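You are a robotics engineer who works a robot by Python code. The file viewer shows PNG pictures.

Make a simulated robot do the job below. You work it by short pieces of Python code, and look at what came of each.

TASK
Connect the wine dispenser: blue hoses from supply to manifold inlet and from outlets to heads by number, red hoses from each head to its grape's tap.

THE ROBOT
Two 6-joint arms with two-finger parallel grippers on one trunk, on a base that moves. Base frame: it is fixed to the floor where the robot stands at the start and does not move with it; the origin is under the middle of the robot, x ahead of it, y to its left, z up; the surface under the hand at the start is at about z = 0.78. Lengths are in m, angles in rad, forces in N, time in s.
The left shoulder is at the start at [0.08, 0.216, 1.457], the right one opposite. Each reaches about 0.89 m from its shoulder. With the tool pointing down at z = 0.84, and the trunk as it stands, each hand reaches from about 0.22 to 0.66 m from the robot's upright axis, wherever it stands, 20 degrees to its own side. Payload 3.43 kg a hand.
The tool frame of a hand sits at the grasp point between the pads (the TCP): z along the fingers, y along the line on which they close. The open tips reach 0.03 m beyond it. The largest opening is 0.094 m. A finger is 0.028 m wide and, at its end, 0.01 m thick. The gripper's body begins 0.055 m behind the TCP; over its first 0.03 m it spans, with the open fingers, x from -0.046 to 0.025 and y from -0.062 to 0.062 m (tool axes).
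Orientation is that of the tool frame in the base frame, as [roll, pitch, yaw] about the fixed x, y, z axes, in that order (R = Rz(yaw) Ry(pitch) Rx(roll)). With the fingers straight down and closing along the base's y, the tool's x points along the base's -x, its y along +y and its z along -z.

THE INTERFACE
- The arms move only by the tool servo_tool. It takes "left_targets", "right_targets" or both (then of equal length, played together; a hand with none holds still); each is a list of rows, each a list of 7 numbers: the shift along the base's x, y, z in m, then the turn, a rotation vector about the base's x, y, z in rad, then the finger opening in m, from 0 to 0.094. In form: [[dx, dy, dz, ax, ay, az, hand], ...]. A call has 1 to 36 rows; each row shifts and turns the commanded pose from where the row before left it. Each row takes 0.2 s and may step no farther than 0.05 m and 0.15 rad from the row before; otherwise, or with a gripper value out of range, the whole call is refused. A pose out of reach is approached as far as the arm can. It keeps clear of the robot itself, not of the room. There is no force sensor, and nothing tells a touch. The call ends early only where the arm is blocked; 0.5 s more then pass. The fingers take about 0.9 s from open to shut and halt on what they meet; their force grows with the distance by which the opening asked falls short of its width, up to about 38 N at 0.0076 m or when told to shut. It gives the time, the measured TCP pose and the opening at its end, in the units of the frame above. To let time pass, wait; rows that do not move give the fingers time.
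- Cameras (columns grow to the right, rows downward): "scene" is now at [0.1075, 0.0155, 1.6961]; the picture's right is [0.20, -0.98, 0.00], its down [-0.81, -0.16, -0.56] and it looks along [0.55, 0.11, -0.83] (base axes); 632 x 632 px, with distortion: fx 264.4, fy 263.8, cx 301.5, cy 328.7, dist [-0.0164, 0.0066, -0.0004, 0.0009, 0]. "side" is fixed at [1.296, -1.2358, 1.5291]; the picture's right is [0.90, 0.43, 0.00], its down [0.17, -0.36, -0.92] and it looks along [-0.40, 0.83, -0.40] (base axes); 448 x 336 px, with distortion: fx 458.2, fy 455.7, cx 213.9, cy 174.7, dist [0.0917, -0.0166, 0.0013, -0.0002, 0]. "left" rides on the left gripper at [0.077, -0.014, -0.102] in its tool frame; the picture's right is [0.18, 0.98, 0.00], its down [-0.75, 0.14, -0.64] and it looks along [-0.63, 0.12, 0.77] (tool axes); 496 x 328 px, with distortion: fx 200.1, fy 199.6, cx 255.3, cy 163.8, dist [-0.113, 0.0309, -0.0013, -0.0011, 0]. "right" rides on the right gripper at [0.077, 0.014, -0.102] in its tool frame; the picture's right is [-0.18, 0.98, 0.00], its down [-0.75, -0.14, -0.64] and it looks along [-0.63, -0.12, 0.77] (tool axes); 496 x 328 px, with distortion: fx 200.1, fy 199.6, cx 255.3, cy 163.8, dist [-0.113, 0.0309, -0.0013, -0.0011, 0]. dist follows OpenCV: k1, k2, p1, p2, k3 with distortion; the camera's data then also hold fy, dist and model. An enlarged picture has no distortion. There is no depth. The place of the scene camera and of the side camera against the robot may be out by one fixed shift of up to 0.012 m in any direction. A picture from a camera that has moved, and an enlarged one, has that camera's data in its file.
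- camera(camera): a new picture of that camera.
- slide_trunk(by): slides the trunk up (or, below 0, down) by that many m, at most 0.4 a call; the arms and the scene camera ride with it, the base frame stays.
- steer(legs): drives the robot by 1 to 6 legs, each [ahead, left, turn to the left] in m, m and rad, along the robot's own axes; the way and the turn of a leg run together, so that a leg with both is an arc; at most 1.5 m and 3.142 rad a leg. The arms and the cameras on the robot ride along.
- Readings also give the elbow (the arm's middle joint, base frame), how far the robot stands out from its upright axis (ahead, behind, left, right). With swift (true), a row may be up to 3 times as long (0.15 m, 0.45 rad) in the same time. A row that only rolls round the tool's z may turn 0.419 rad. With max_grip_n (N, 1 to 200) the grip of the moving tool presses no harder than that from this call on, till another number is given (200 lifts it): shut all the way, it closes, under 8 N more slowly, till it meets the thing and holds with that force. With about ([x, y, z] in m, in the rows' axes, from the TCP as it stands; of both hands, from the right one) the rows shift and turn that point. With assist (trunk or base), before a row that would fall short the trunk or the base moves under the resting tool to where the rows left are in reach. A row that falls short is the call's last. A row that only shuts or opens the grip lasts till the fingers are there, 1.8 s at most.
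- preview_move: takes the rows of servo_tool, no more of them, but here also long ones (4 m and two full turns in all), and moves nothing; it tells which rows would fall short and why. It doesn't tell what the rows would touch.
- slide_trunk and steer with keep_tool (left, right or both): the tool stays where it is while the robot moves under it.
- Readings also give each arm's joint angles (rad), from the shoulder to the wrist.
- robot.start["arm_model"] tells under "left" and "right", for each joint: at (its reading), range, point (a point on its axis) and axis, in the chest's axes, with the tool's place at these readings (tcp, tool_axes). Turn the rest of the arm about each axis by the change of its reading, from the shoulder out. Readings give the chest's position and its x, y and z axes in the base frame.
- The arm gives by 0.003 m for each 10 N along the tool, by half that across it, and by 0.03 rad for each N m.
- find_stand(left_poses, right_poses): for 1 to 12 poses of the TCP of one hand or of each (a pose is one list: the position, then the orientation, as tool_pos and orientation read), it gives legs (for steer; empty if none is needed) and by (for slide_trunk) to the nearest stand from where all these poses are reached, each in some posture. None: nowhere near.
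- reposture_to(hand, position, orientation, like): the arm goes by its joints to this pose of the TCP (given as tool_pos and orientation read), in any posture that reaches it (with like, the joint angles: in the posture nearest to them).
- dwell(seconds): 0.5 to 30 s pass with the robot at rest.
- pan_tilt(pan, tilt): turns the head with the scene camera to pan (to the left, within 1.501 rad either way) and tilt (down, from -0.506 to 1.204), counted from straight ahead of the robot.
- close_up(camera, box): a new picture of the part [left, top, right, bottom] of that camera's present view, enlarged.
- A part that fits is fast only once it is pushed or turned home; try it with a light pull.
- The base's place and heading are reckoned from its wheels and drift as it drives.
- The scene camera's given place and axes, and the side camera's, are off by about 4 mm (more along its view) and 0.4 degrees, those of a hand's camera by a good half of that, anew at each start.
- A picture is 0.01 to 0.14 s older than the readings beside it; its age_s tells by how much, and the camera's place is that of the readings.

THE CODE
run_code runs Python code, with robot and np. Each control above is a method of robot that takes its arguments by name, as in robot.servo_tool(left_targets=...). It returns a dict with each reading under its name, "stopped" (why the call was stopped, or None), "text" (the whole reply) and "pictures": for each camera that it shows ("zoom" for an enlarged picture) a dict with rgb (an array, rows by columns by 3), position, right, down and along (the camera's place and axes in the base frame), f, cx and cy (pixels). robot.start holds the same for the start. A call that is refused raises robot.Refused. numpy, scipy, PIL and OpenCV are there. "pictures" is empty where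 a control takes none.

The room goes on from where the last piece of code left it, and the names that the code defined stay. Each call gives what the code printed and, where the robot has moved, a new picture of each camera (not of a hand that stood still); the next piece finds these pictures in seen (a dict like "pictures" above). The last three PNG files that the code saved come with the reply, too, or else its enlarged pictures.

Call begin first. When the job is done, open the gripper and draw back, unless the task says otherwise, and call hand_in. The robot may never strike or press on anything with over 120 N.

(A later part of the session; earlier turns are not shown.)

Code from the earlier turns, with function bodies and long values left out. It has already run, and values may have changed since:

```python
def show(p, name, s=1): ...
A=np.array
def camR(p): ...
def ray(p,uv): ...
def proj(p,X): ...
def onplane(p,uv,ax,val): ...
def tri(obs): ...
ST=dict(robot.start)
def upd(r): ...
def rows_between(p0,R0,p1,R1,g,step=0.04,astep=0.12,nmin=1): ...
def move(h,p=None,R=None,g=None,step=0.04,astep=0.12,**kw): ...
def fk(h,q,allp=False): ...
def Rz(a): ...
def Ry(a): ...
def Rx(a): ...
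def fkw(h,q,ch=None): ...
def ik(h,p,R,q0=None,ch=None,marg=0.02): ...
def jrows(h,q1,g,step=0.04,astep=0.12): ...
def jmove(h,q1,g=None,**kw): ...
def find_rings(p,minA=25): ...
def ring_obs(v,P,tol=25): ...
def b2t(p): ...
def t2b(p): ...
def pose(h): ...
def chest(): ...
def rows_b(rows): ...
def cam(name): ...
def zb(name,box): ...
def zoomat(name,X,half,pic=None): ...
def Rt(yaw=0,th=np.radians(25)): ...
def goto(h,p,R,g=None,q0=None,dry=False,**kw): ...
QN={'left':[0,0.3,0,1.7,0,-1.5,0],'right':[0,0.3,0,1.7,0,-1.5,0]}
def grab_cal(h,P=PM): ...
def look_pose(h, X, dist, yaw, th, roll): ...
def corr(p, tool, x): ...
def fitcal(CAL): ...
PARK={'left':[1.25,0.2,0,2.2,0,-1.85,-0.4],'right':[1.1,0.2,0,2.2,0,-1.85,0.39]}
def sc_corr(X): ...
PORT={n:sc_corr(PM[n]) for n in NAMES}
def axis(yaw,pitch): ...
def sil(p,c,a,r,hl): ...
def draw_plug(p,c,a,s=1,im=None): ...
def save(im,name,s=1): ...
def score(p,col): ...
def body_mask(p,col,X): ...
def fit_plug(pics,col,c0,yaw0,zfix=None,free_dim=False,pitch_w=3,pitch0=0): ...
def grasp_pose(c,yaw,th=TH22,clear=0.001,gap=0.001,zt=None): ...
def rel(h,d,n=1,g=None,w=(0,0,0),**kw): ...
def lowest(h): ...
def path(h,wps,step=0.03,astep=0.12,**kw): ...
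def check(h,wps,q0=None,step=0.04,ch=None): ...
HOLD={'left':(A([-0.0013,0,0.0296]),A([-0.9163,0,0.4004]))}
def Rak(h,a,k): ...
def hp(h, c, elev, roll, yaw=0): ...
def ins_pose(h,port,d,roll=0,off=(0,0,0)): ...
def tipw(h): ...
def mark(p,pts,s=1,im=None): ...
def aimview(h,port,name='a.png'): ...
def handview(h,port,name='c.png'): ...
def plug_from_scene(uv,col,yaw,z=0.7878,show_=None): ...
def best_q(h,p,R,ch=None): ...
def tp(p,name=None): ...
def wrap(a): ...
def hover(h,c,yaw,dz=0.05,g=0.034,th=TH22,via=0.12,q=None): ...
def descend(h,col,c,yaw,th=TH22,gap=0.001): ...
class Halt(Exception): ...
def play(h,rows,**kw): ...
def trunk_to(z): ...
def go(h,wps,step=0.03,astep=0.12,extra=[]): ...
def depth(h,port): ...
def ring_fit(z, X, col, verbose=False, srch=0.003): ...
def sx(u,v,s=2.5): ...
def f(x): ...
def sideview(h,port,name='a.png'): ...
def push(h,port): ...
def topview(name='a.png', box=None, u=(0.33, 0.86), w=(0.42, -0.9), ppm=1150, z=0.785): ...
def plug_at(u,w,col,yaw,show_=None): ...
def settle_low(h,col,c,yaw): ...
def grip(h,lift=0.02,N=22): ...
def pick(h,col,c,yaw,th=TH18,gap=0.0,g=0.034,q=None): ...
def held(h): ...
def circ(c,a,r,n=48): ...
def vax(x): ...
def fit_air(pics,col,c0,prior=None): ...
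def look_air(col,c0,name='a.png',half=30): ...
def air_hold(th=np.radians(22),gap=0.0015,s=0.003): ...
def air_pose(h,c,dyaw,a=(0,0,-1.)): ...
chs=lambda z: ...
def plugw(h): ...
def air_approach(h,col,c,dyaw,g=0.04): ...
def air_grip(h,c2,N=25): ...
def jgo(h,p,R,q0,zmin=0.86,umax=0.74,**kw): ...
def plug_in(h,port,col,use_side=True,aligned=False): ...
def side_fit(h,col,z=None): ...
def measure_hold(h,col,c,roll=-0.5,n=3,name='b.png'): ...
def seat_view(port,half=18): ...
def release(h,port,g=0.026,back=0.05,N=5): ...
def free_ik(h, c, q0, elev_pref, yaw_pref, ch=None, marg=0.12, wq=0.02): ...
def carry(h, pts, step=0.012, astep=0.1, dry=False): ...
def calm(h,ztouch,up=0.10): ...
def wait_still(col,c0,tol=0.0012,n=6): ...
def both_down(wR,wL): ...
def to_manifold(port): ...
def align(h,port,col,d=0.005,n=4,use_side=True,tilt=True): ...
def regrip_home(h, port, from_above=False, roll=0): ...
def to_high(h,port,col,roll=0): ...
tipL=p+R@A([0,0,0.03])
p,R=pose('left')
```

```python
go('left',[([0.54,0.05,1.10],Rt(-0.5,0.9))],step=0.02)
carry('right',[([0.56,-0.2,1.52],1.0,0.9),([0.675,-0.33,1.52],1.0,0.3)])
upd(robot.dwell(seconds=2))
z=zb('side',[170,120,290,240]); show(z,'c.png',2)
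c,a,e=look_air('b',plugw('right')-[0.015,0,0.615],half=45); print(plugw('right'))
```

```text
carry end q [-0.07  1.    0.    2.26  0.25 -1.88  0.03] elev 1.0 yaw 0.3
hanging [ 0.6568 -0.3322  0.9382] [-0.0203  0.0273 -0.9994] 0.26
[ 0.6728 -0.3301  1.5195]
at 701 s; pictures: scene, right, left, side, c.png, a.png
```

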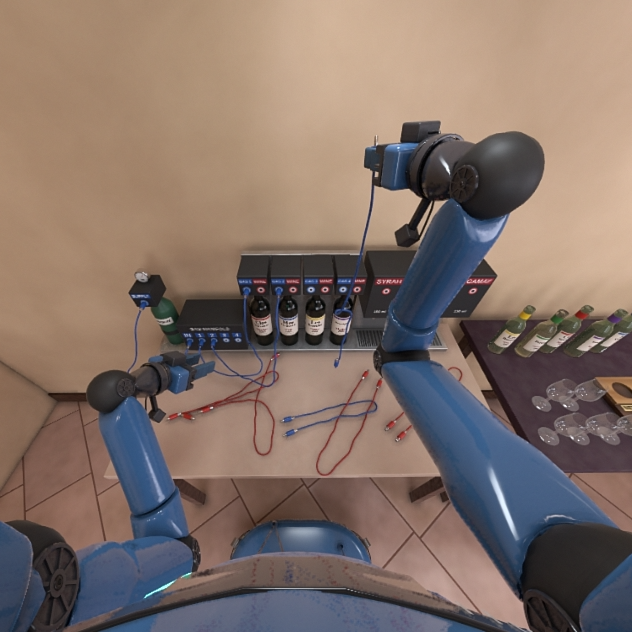

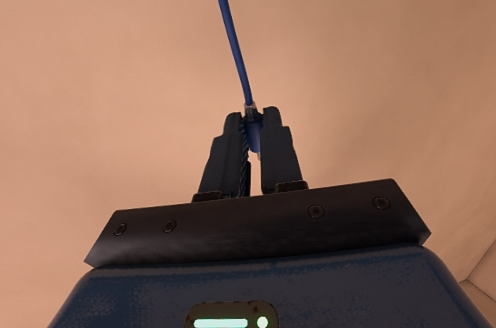

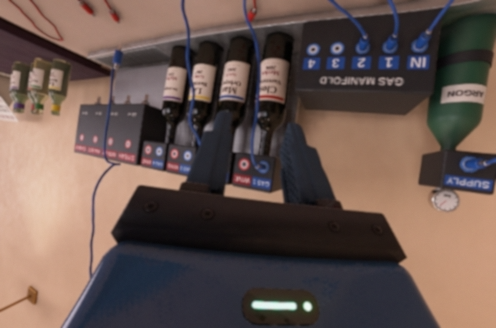

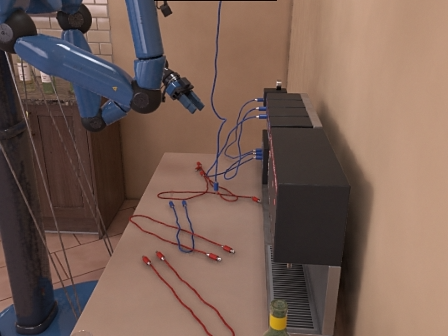

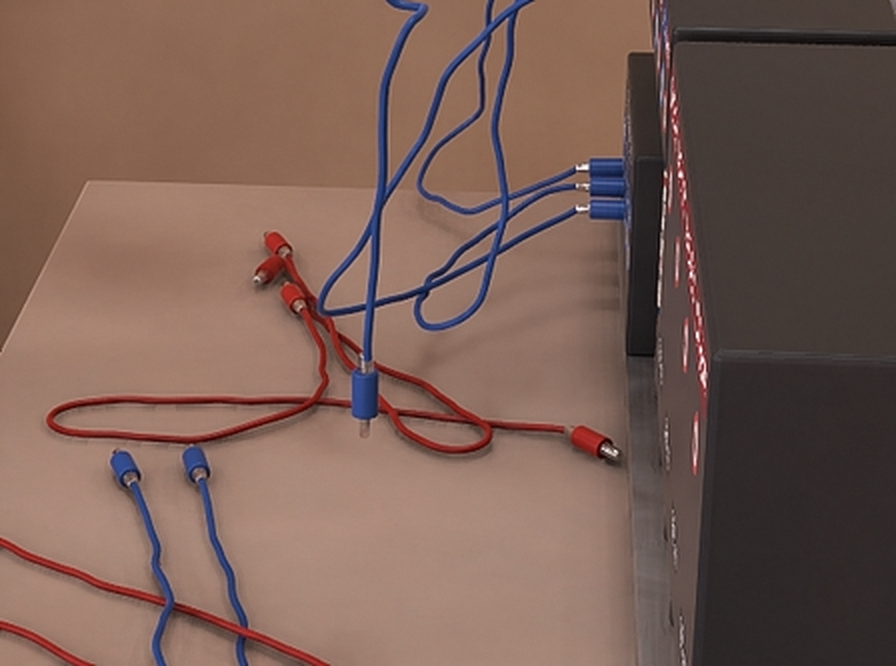

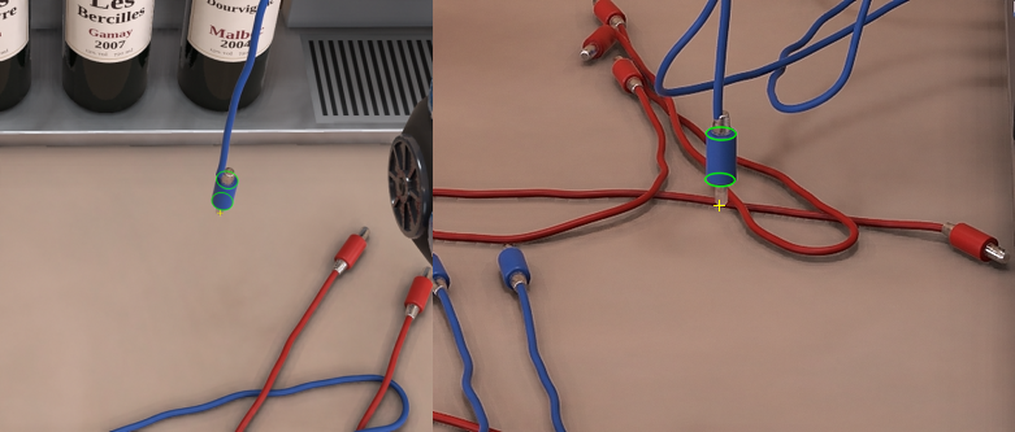

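```python
def air_approach(h,col,c,dyaw,g=0.04,pre=None):
    HOLD[h]=air_hold(); p,R=air_pose(h,c,dyaw); d=axis(dyaw,0)
    qs=[q for q in best_q(h,p,R) if q[5]<0]
    if not qs: raise Halt('no IK')
    via=p-d*0.10+[0,0,0.07]; first=via if pre is None else A(pre[0],float)
    R1=R if pre is None else air_pose(h,c,pre[1])[1]
    qv,e=ik(h,first,R1,qs[0])
    if e>0.002: raise Halt('via IK')
    rows,P=jrows(h,qv,g); print('path z',P[:,2].min().round(3),'u',P[:,0].max().round(3),'w',P[:,1].min().round(3),P[:,1].max().round(3),qs[0].round(2))
    if P[:,2].min()<0.88 or P[:,0].max()>0.73: raise Halt('path risky')
    jmove(h,qv,g)
    if pre is not None: go(h,[(A(x,float),R) for x in pre[2:]]+[(via,R)],step=0.02)
    go(h,[(p-d*0.035,R)],step=0.02)
    z=zoomat(h,c,60); c1,a1,e=fit_air([z],col,c,prior=c); print('hand fit',c1,(c1-c)*1000,round(e,2))
    im1=draw_plug(z,c1,a1)
    if e>0.4 or np.linalg.norm(c1-c)>0.005: c1=c
    p,R=air_pose(h,c1,dyaw); move(h,p,R,step=0.01); move(h,p,R)
    z=zoomat(h,c1,55); c2,a2,e=fit_air([z],col,c1,prior=c1); tp_,tR=pose(h)
    print('in tool',tR.T@(c2-tp_),'wanted',HOLD[h][0],round(e,2))
    save(np.hstack([im1,draw_plug(z,c2,a2)]),'a.png',1.3)
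    return c2,e
calm('right',1.378,0.105)
c=wait_still('b',A([0.657,-0.332,0.90]))
c2,e=air_approach('left','b',c,-1.2,pre=([0.48,-0.03,1.0],-1.3,[0.50,-0.2,0.99]))
show(zb('side',[130,40,300,220]),'c.png',2)
```

```text
hanging [ 0.6571 -0.3413  0.8971] [-0.0148  0.0045 -0.9999] 0.17
hanging [ 0.6571 -0.3413  0.897 ] [-0.0122  0.0059 -0.9999] 0.14
path z 1.0 u 0.542 w -0.03 0.05 [-0.34  0.35  0.    1.06  1.2  -0.85  1.7 ]
hand fit [ 0.6572 -0.3424  0.8976] [ 0.0833 -1.1108  0.5798] 0.09
move err left [0.0023 0.0013 0.0024] 0.0082317722105402 clock: 732.3
left_tool_pos: [0.7286, -0.0704, 0.913]
left_orientation: [3.13, -1.181, -0.827]
left_gripper_width: 0.04
left_joint angles: [-0.337, 0.358, 0.0, 1.066, 1.183, -0.857, 1.721]
left_elbow: [0.2951, 0.0627, 1.0739]
right_tool_pos: [0.7313, -0.0843, 1.4811]
right_orientation: [-3.131, 1.391
in tool [-0.0047 -0.0017  0.0228] wanted [-0.0049  0.      0.0231] 0.27
at 734 s; pictures: scene, right, left, side, b.png, a.png, c.png
```

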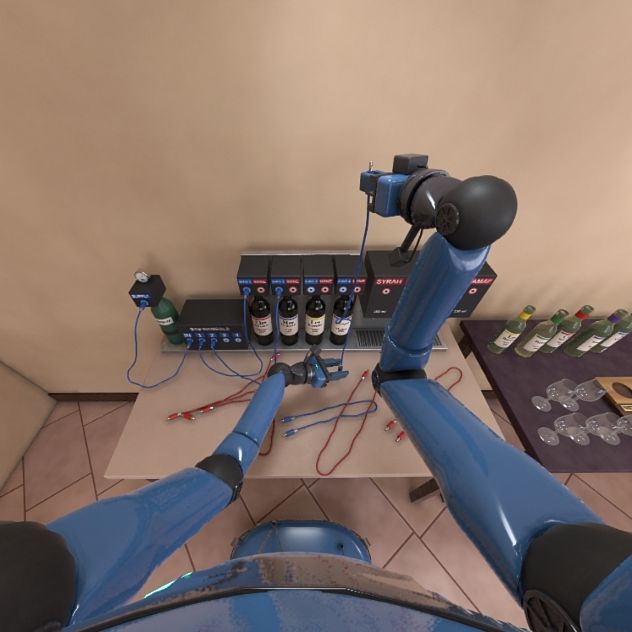

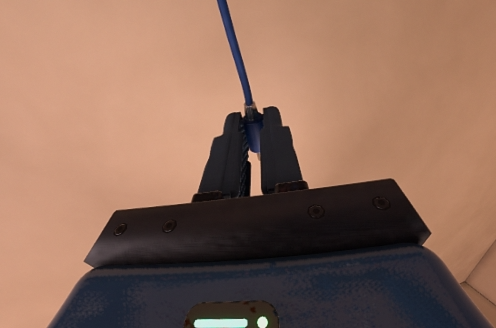

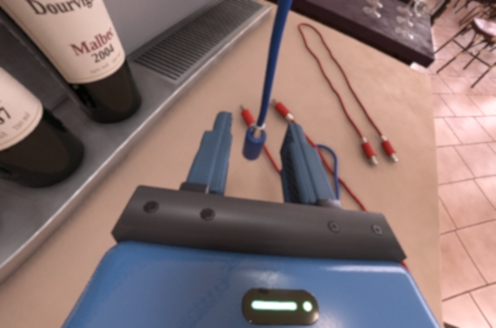

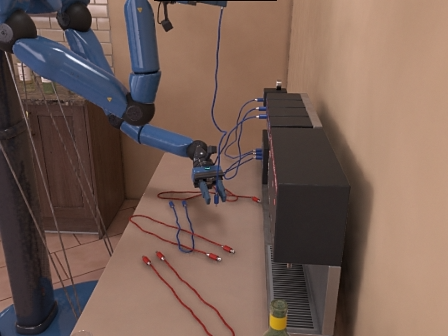

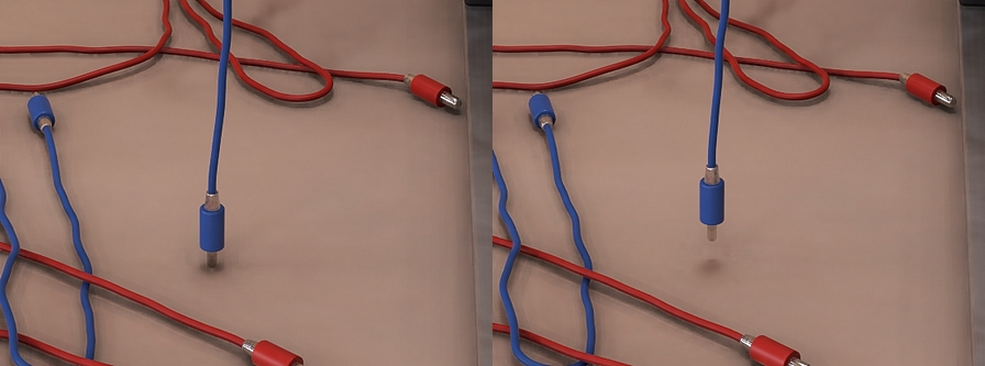

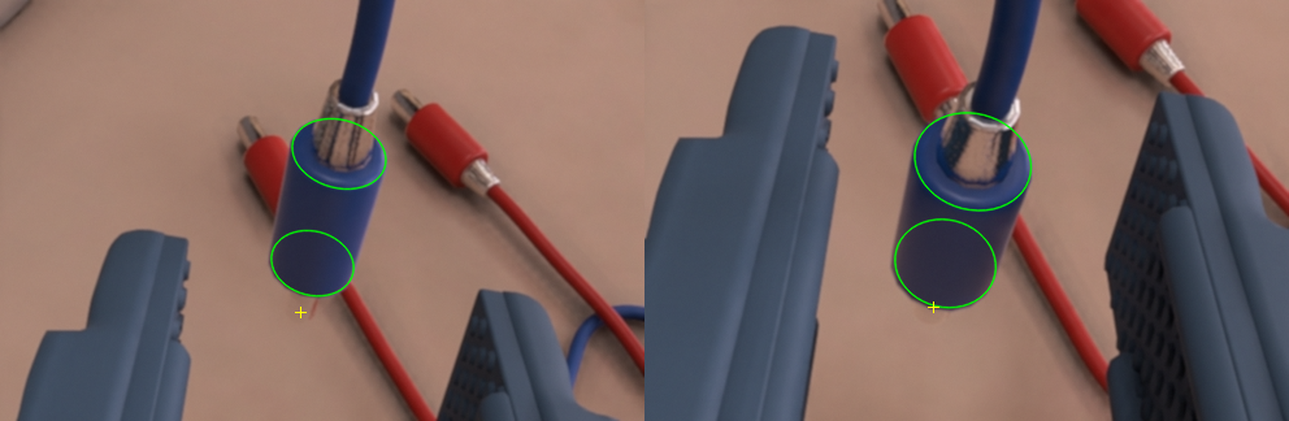

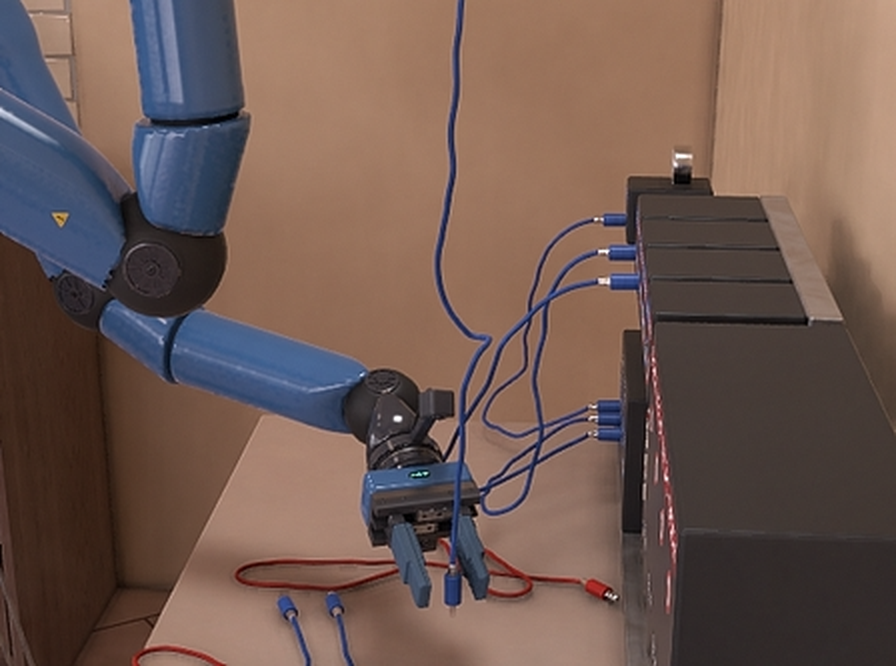

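```python
def span(): 
    d=np.linalg.norm(plugw('left')-plugw('right')); print('span',round(d,3)); return d
air_grip('left',c2)
carry('right',[([0.675,-0.34,1.39],0.9,0.2)],step=0.02)
go('left',[air_pose('left',[0.55,-0.26,0.97],-1.25)],step=0.02); span()
carry('right',[([0.66,-0.35,1.29],0.7,0.1)],step=0.02)
go('left',[air_pose('left',[0.50,-0.09,1.0],-1.35)],step=0.02); span()
carry('right',[([0.64,-0.29,1.14],0.3,0.0)],step=0.02)
P=jgo('left',*hp('left',[0.58,0.07,1.05],0.2,0,0),QN['left'],step=0.02); print(P.min(0),P.max(0)); span(); held('left')
show(zb('side',[130,40,300,220]),'a.png',2)
port='M3'; w=PORT[port][1]
go('left',[hp('left',[0.68,w+0.01,1.03],0.1,0,0)],step=0.02)
trunk_to(1.32)
go('left',[ins_pose('left',port,0.03,off=(0,0,0.06)),ins_pose('left',port,0.025),ins_pose('left',port,0.005)],step=0.015,extra=[ins_pose('left',port,-0.03)]); span()
ok=align('left',port,'b',use_side=False); sideview('left',port,'b.png')
show(zb('scene',[150,270,320,440]),'c.png',1.3)
```

```text
width 0.0135
carry end q [-0.12  0.66  0.    2.37  0.09 -1.75 -0.01] elev 0.9 yaw 0.2
span 0.449
carry end q [-0.16  0.48  0.    2.38 -0.04 -1.78  0.01] elev 0.7 yaw 0.1
span 0.42
carry end q [-0.36  0.36  0.    2.16 -0.23 -1.87  0.21] elev 0.3 yaw 0.0
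[ 0.4963 -0.0691  1.0055] [0.5634 0.07   1.0664]
span 0.374
span 0.439
align 0 move [ 0.19 -1.44  0.69] ring [-0.24  0.28] 27 tilt [ 0.002 -0.001] hold [-0.0047  0.      0.0228] 
align 1 move [-0.1  -0.95  0.6 ] ring [-0.93  1.49] 29 tilt [ 0.002 -0.001] hold [-0.0047  0.      0.0228] 
align 2 move [ 1.34  0.52 -0.67] ring [ 0.13 -0.88] 31 tilt [ 0.002 -0.001] hold [-0.0047  0.      0.0228] 
align 3 move [-0.01 -0.13 -0.21] ring [-1.47 -0.02] 34 tilt [ 0.002 -0.001] hold [-0.0047  0.      0.0228] 
side px/mm 9.64
at 763 s; pictures: scene, right, left, side, a.png, b.png, c.png
```

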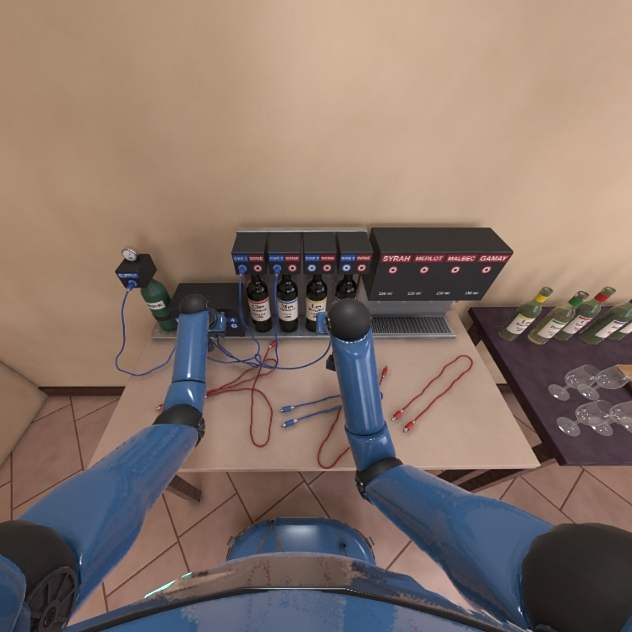

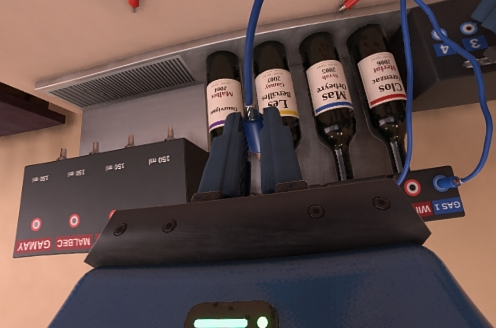

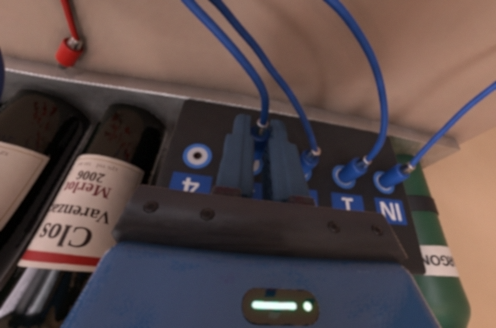

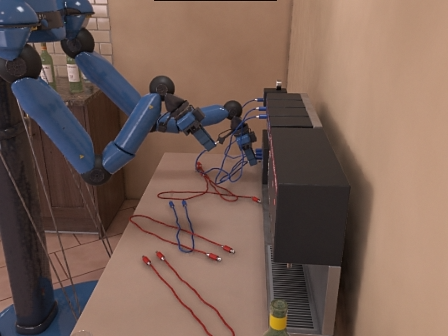

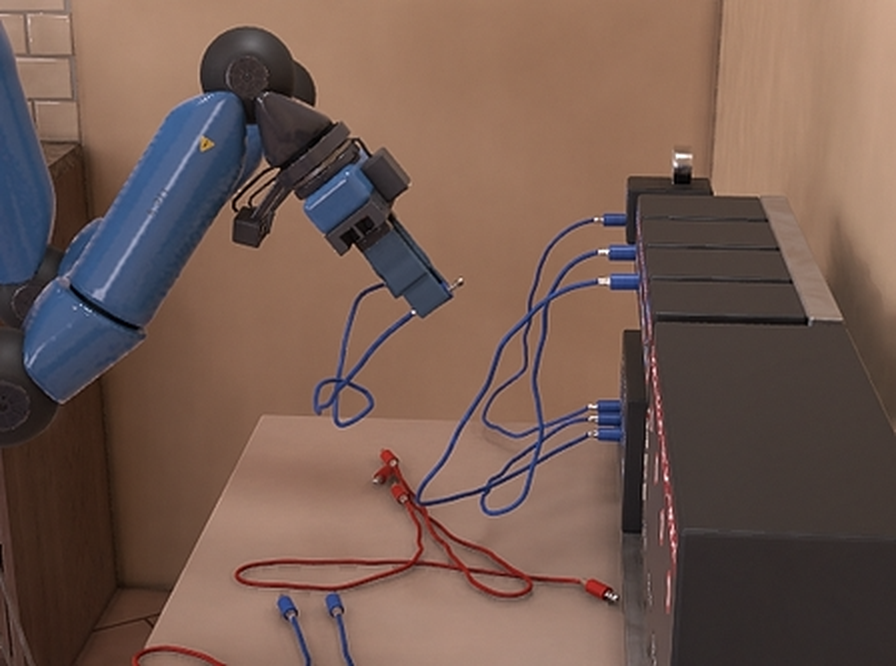

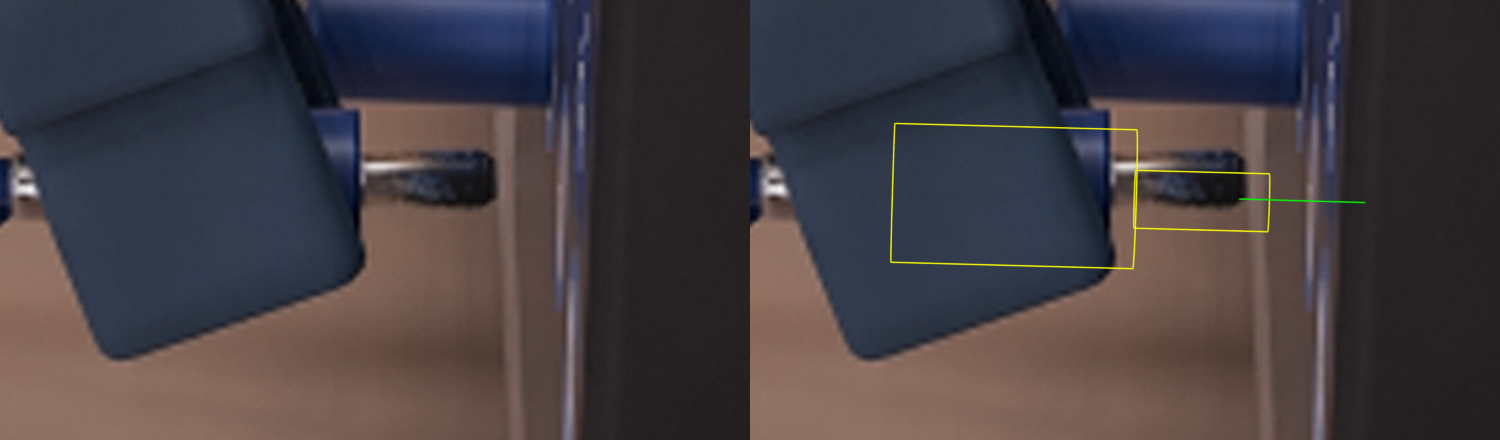

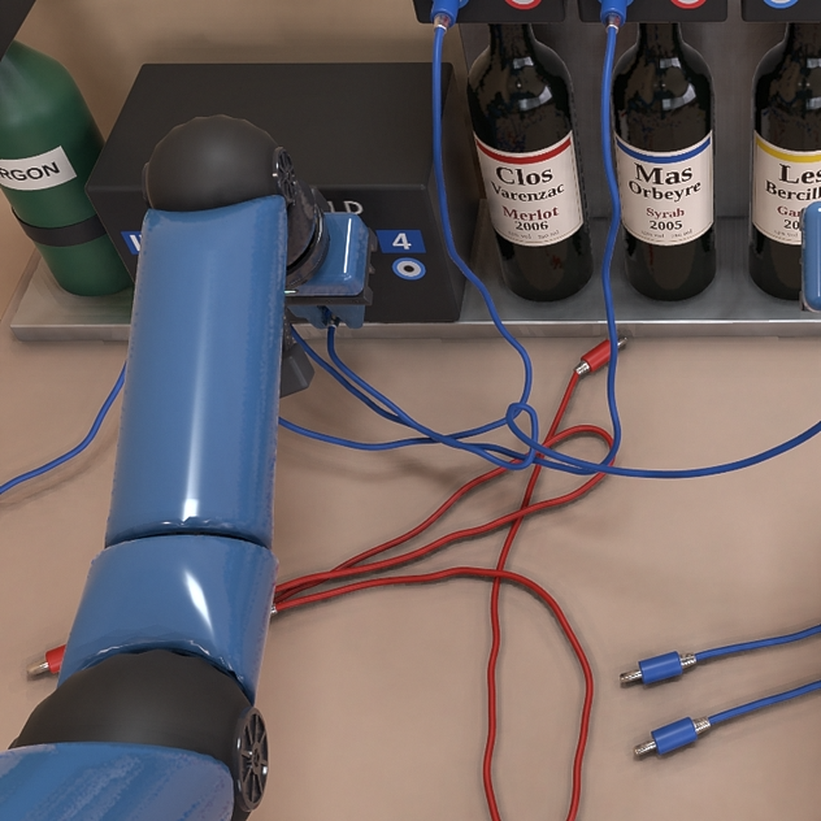

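```python
def fix_hold(h,du,dz,dpitch=0):
    p,R=pose(h); ct,at=HOLD[h]; ct=ct+R.T@A([du,0,dz])/1000; at=R.T@Ry(-dpitch)@R@at; ct[1]=0; at[1]=0; HOLD[h]=(ct,at/np.linalg.norm(at)); print(HOLD[h])
fix_hold('left',-2.5,2.2)
ok=align('left','M3','b',use_side=False); sideview('left','M3','c.png')
if plug_in('left','M3','b',use_side=False,aligned=ok):
    rel('left',[0,0,0],g=0.026); rel('left',[-0.003,0,0],2)
    regrip_home('left','M3'); release('left','M3')
    go('left',[([0.70,0.10,1.0],Rt(0,0.45)),([0.62,0.15,1.03],Rt(0,0.5))])
    trunk_to(1.38)
    jmove('left',PARK['left'])
    go('right',[hp('right',[0.68,-0.24,1.113],-0.1,-0.3)],step=0.02); sideview('right','G3','b.png')
```

```text
(array([-0.0033,  0.    ,  0.0198]), array([-0.9265,  0.    ,  0.3763]))
align 0 move [ 2.49 -0.13 -2.42] ring [-1.46 -0.03] 34 tilt [ 0.002 -0.001] hold [-0.0033  0.      0.0198] 
align 1 move [-0.6  -0.03 -1.05] ring [-0.83 -0.16] 34 tilt [ 0.002 -0.001] hold [-0.0033  0.      0.0198] 
align 2 move [-2.79  0.61  1.29] ring [-0.07 -0.52] 36 tilt [ 0.002 -0.001] hold [-0.0033  0.      0.0198] 
align 3 move [ 2.01  0.06 -0.76] ring [ 0.26 -1.57] 31 tilt [ 0.002 -0.001] hold [-0.0033  0.      0.0198] 
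side px/mm 9.63
6.0: [ 3.8 -1.   0.9] | 15.0: [7.9 0.4 1. ] | 18.0: [12.2 -0.   0.8] | 21.0: [12.2  0.1  0.7] | 24.0: [12.2 -0.   0.7] | 27.0: [12.3  0.1  0.6] | 30.5: [12.4  0.1  0.5] | rest: [12.1  0.   0.7]
move err left [-0.0008  0.0025  0.0019] 0.0030928952963451594 clock: 774.7
left_tool_pos: [0.7045, 0.351, 0.8876]
left_orientation: [-3.141, 0.386, -2.773]
left_gripper_width: 0.0253
left_joint angles: [0.126, 0.646, 0.0, 1.121, 0.044, -1.384, -0.113]
left_elbow: [0.3512, 0.1756, 1.0525]
right_tool_pos: [0.6871, -0.0509, 1.0754]
right_orientation: [3.137, 0.68
regrip [14.1 -0.2  0.8] pushed [13.5 -0.1  2.1] rest [13.5 -0.2  2.2]
light pull [12.1 -0.4  0.6] 0.0144
unreachable [ 0.6525 -0.2526  1.1342] 0.015450666873702048 [-0.45  0.58  0.    1.82 -0.4  -1.99  0.15]
Traceback (most recent call last):
  File "code86", line 12, in <module>
    go('right',[hp('right',[0.68,-0.24,1.113],-0.1,-0.3)],step=0.02); sideview('right','G3','b.png')
    ~~^^^^^^^^^^^^^^^^^^^^^^^^^^^^^^^^^^^^^^^^^^^^^^^^^^^^^^^^^^^^^^
  File "code42", line 20, in go
    if not ok: raise Halt('path not reachable')
               ^^^^^^^^^^^^^^^^^^^^^^^^^^^^^^^^
Halt: path not reachable
at 790 s; pictures: scene, right, left, side, c.png, a.png
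```

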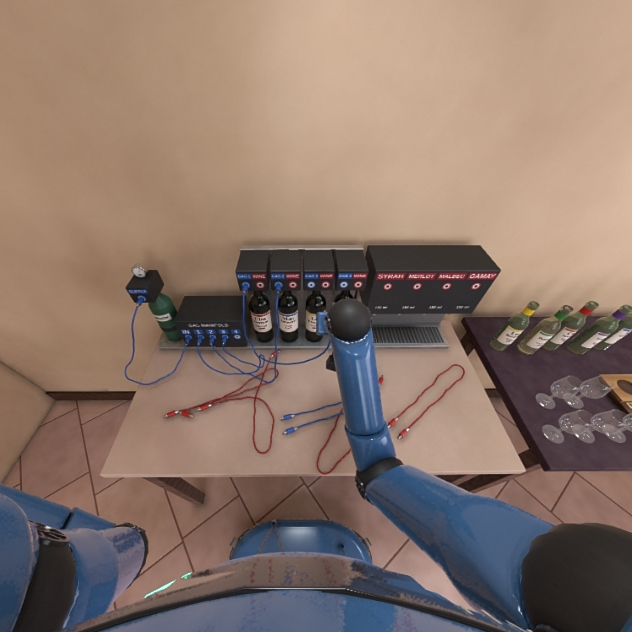

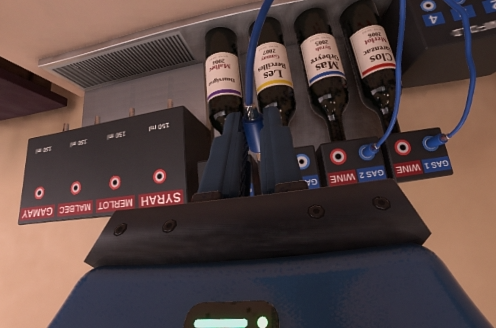

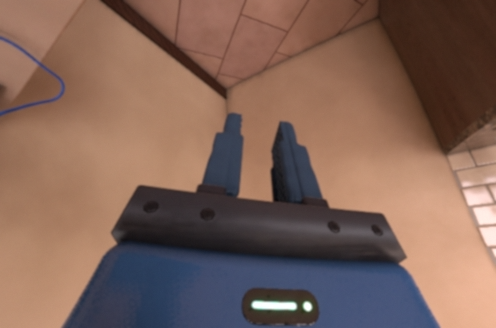

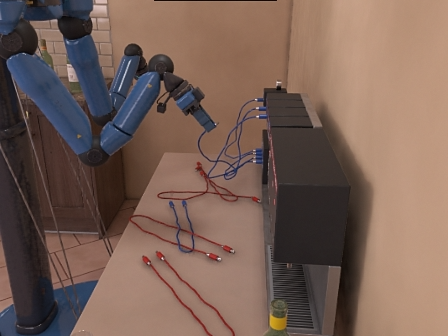

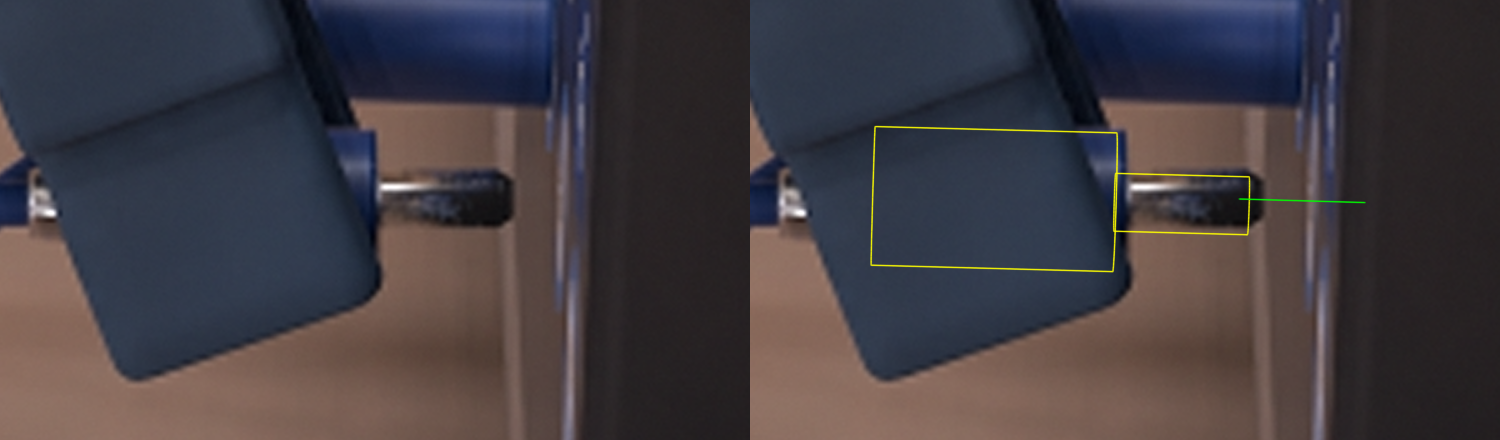

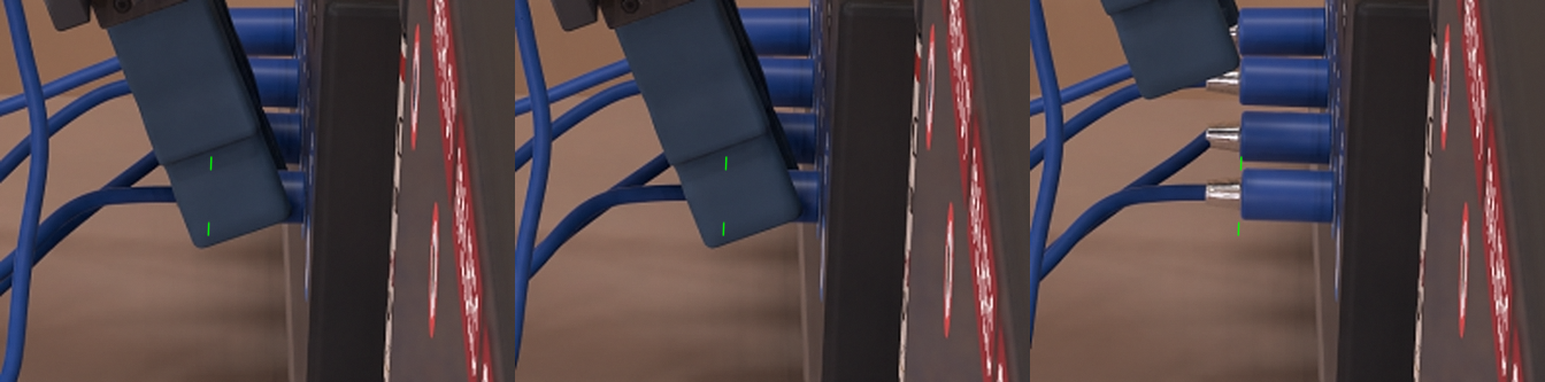

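```python
def push(h,port):
    d0=depth(h,port)[0]; cmd=d0
    s_=6.0-d0; rel(h,[s_/1000,0,0],5); cmd+=s_; d=depth(h,port); log=[(round(cmd,1),d.round(1))]
    if d[0]<2.3:
        rel(h,[-0.011,0,0],3); print('not in the hole',log); return False
    rel(h,[0.009,0,0],4); cmd+=9; d=depth(h,port); log.append((round(cmd,1),d.round(1)))
    while cmd<27 and d[0]<11.8:
        rel(h,[0.003,0,0],2); cmd+=3; d=depth(h,port); log.append((round(cmd,1),d.round(1)))
    rel(h,[0.0035,0,0],2); cmd+=3.5; d=depth(h,port); log.append((round(cmd,1),d.round(1)))
    rel(h,[(d[0]-cmd)/1000,0,0],3); d=depth(h,port); log.append(('rest',d.round(1)))
    print(' | '.join(f'{a}: {b}' for a,b in log)); return d[0]>11.3
trunk_to(1.47)
go('right',[hp('right',[0.72,-0.24,1.113],0,-0.25)],step=0.02); zs=sideview('right','G3','b.png')
show(zoomat('side',plugw('right'),16),'c.png',2.5)
```

```text
side px/mm 12.21
at 793 s; pictures: scene, right, left, side, b.png, c.png
```

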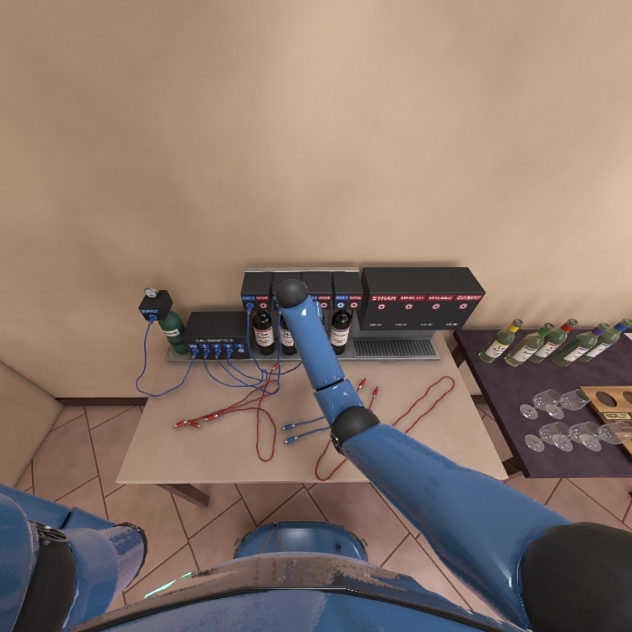

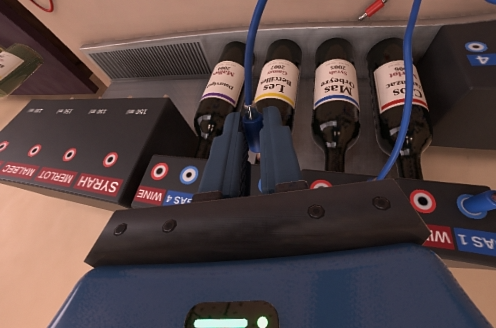

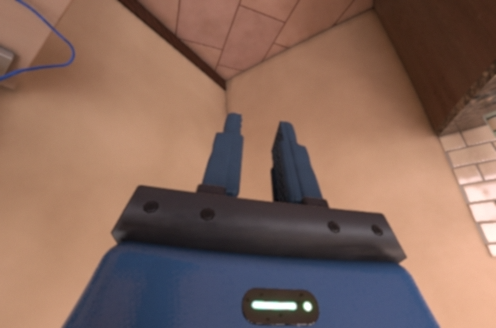

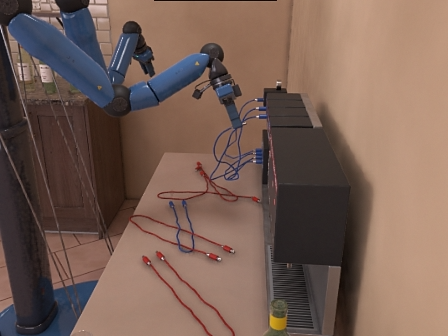

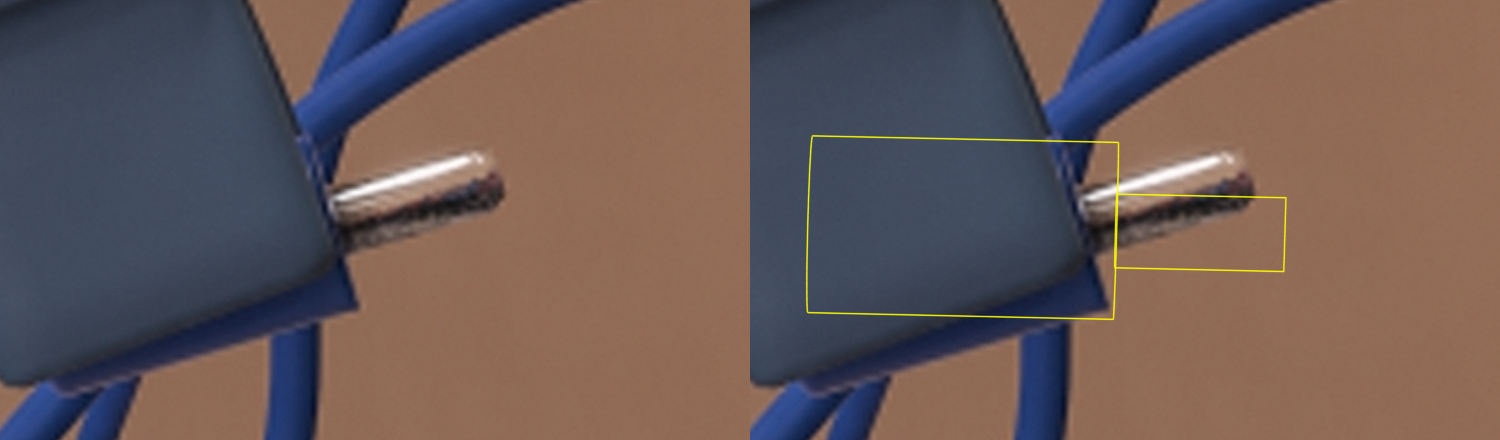

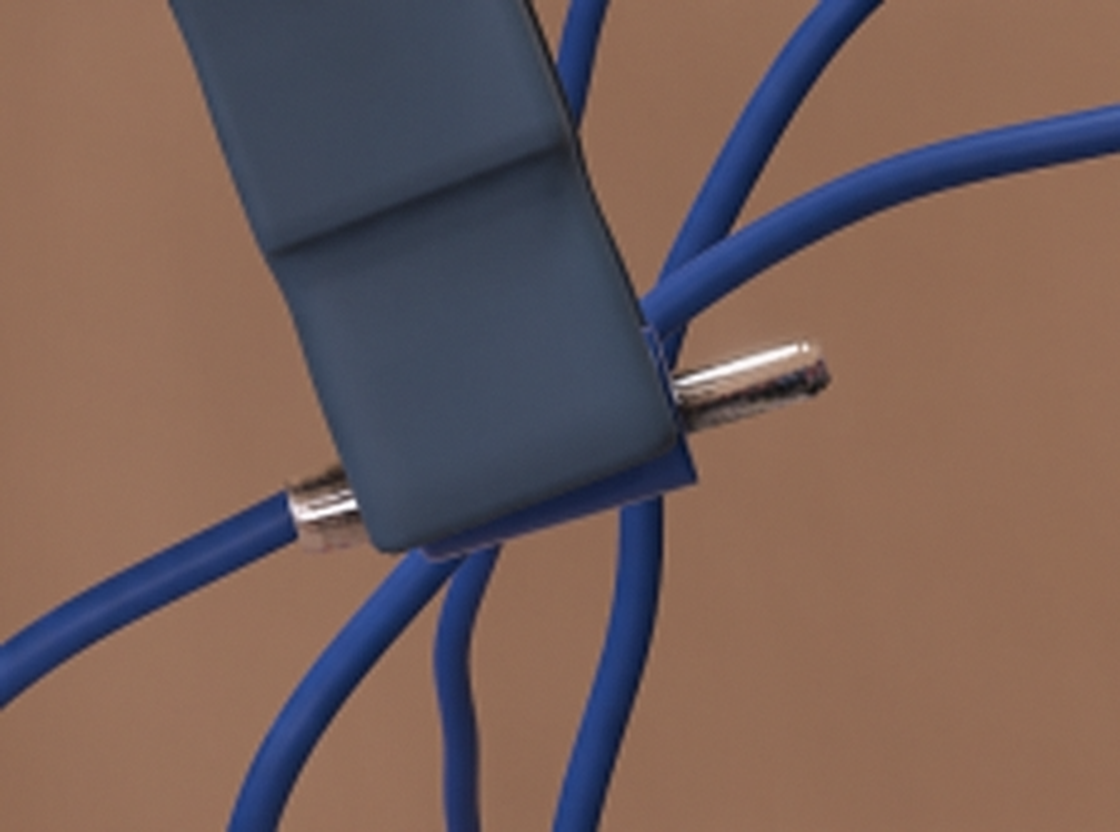

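```python
fix_hold('right',-2.3,-3.0,np.radians(17.4)/np.cos(0.25))
for ro in(0.1,0.2,0.28):
    wps=[hp('right',[0.745,-0.24,1.113],0.1,ro),ins_pose('right','G3',0.025,ro),ins_pose('right','G3',0.005,ro)]
    ok,q=check('right',wps+[ins_pose('right','G3',-0.026,ro)]); print(ro,ok,q)
    if ok and q[3]>0.35: break
if ok:
    go('right',wps,step=0.015)
    ok=align('right','G3','b',use_side=False); sideview('right','G3','b.png'); handview('right','G3')
    show(zoomat('side',PORT['G3']+[-0.02,0,0.04],40),'a.png',2)
```

```text
(array([-0.0023,  0.    ,  0.0252]), array([-0.9968,  0.    ,  0.0798]))
0.1 True [-0.2397  1.2397  0.      0.3072  0.0794 -1.4465  0.228 ]
0.2 True [-0.2066  1.1649  0.      0.4539  0.18   -1.5008  0.2029]
align 0 move [ 1.22 -0.58 -1.35] ring [ 0.82 -1.31] 44 tilt [0.004 0.001] hold [-0.0023  0.      0.0252] 
align 1 move [-1.11 -0.72  0.9 ] ring [-0.22  0.74] 39 tilt [0.004 0.001] hold [-0.0023  0.      0.0252] 
align 2 move [-1.37 -0.25  1.4 ] ring [0.37 1.74] 47 tilt [0.004 0.001] hold [-0.0023  0.      0.0252] 
align 3 move [ 0.88  0.36 -2.15] ring [ 0.98 -1.01] 48 tilt [0.004 0.001] hold [-0.0023  0.      0.0252] 
side px/mm 12.25
at 798 s; pictures: scene, right, side, b.png, c.png, a.png
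```

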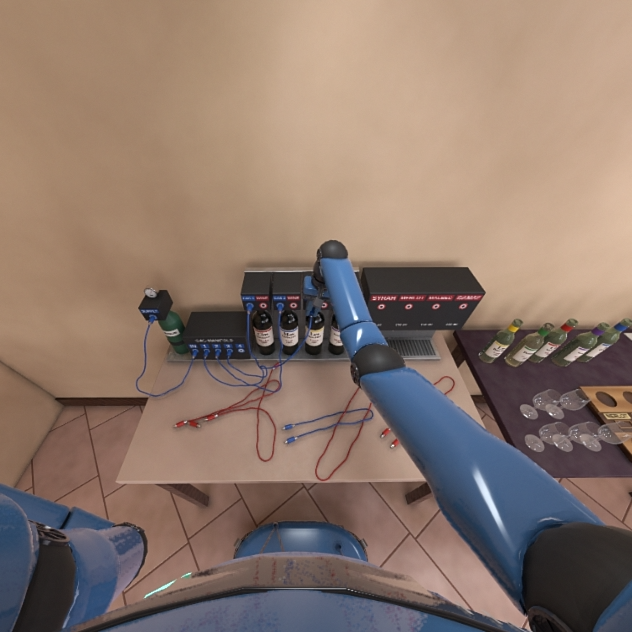

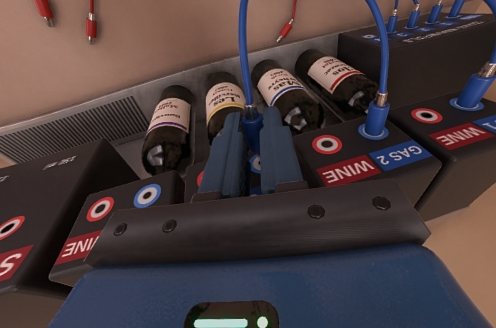

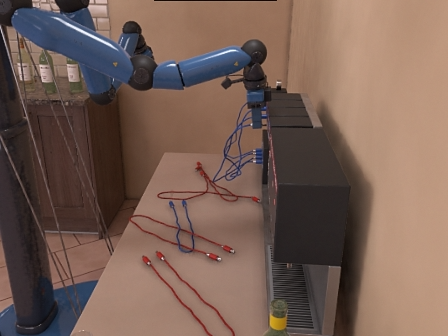

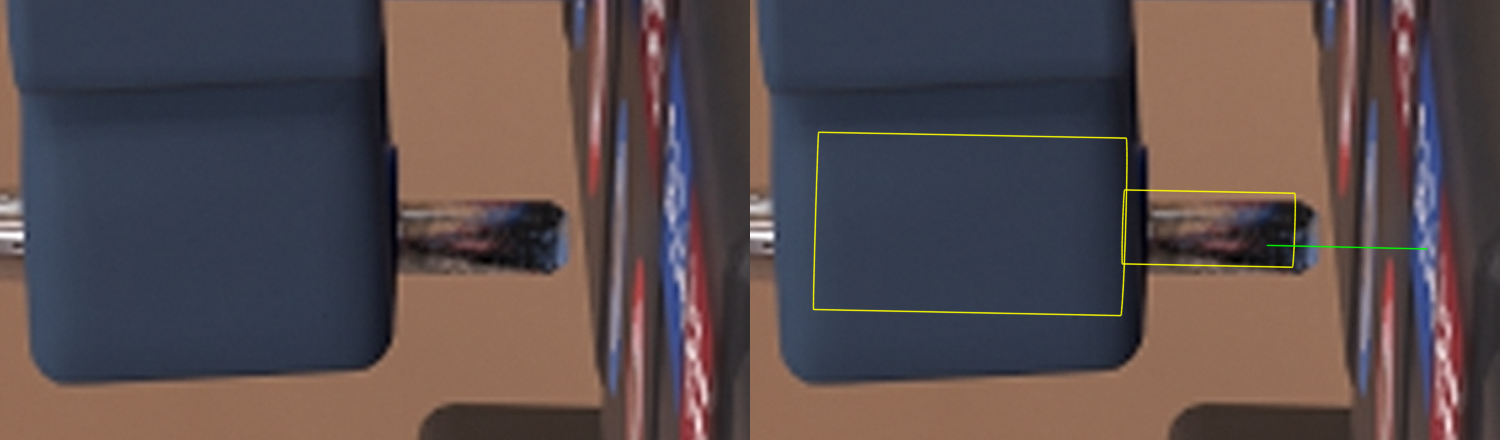

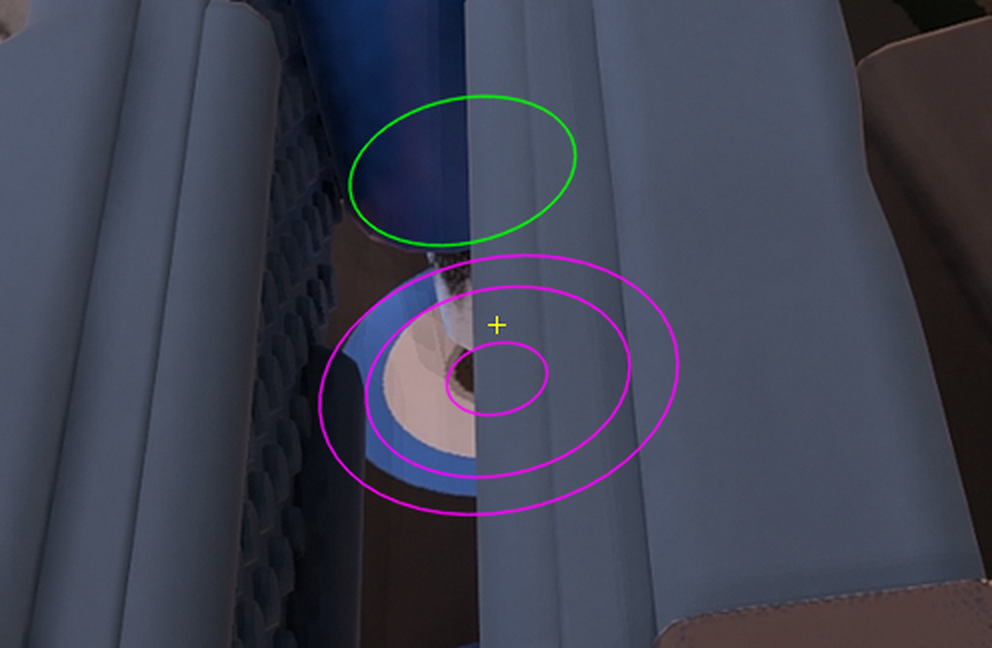

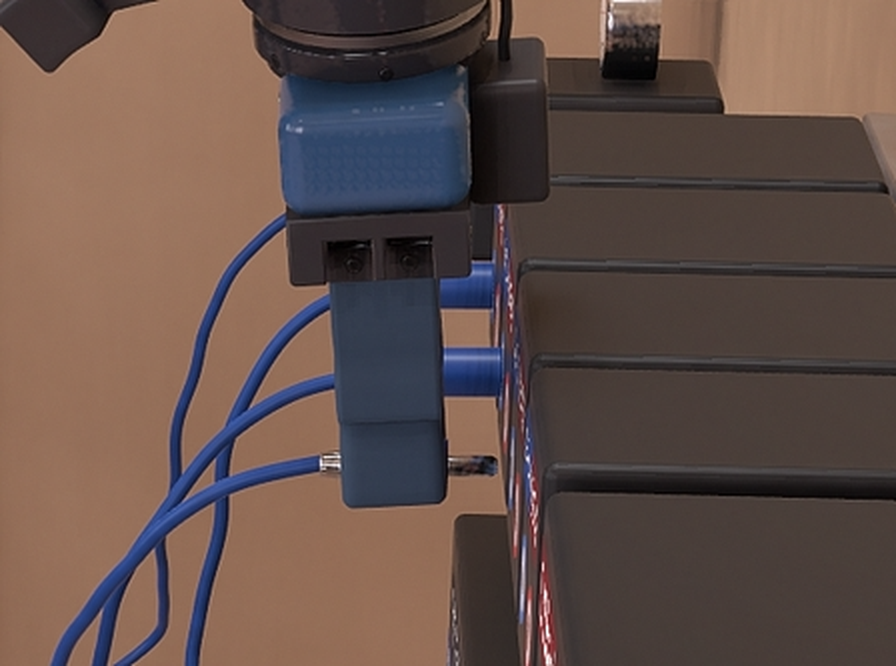

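```python
fix_hold('right',1.0,-0.3)
if plug_in('right','G3','b',use_side=False,aligned=True):
    rel('right',[0,0,0],g=0.026); rel('right',[-0.004,0,0],2)
    regrip_home('right','G3'); release('right','G3')
    go('right',[([0.64,-0.3,1.2],Rt(0,0.7))])
    trunk_to(1.45)
    jmove('right',PARK['right'])
    TV=topview('c.png')
```

```text
(array([-0.0032,  0.    ,  0.0256]), array([-0.9968,  0.    ,  0.0798]))
6.0: [4.3 0.8 0.2] | 15.0: [9.  1.8 0.2] | 18.0: [13.7  2.  -0.2] | 21.5: [13.7  1.9 -0.1] | rest: [13.6  1.9  0. ]
regrip [13.9  1.4 -0.6] pushed [13.9  1.4 -0.8] rest [14.   1.6 -0.7]
light pull [13.8  1.2 -0.4] 0.0144
plan: u=0.86-y/1150, w=0.42-x/1150
at 821 s; pictures: scene, right, left, side, a.png, c.png
```

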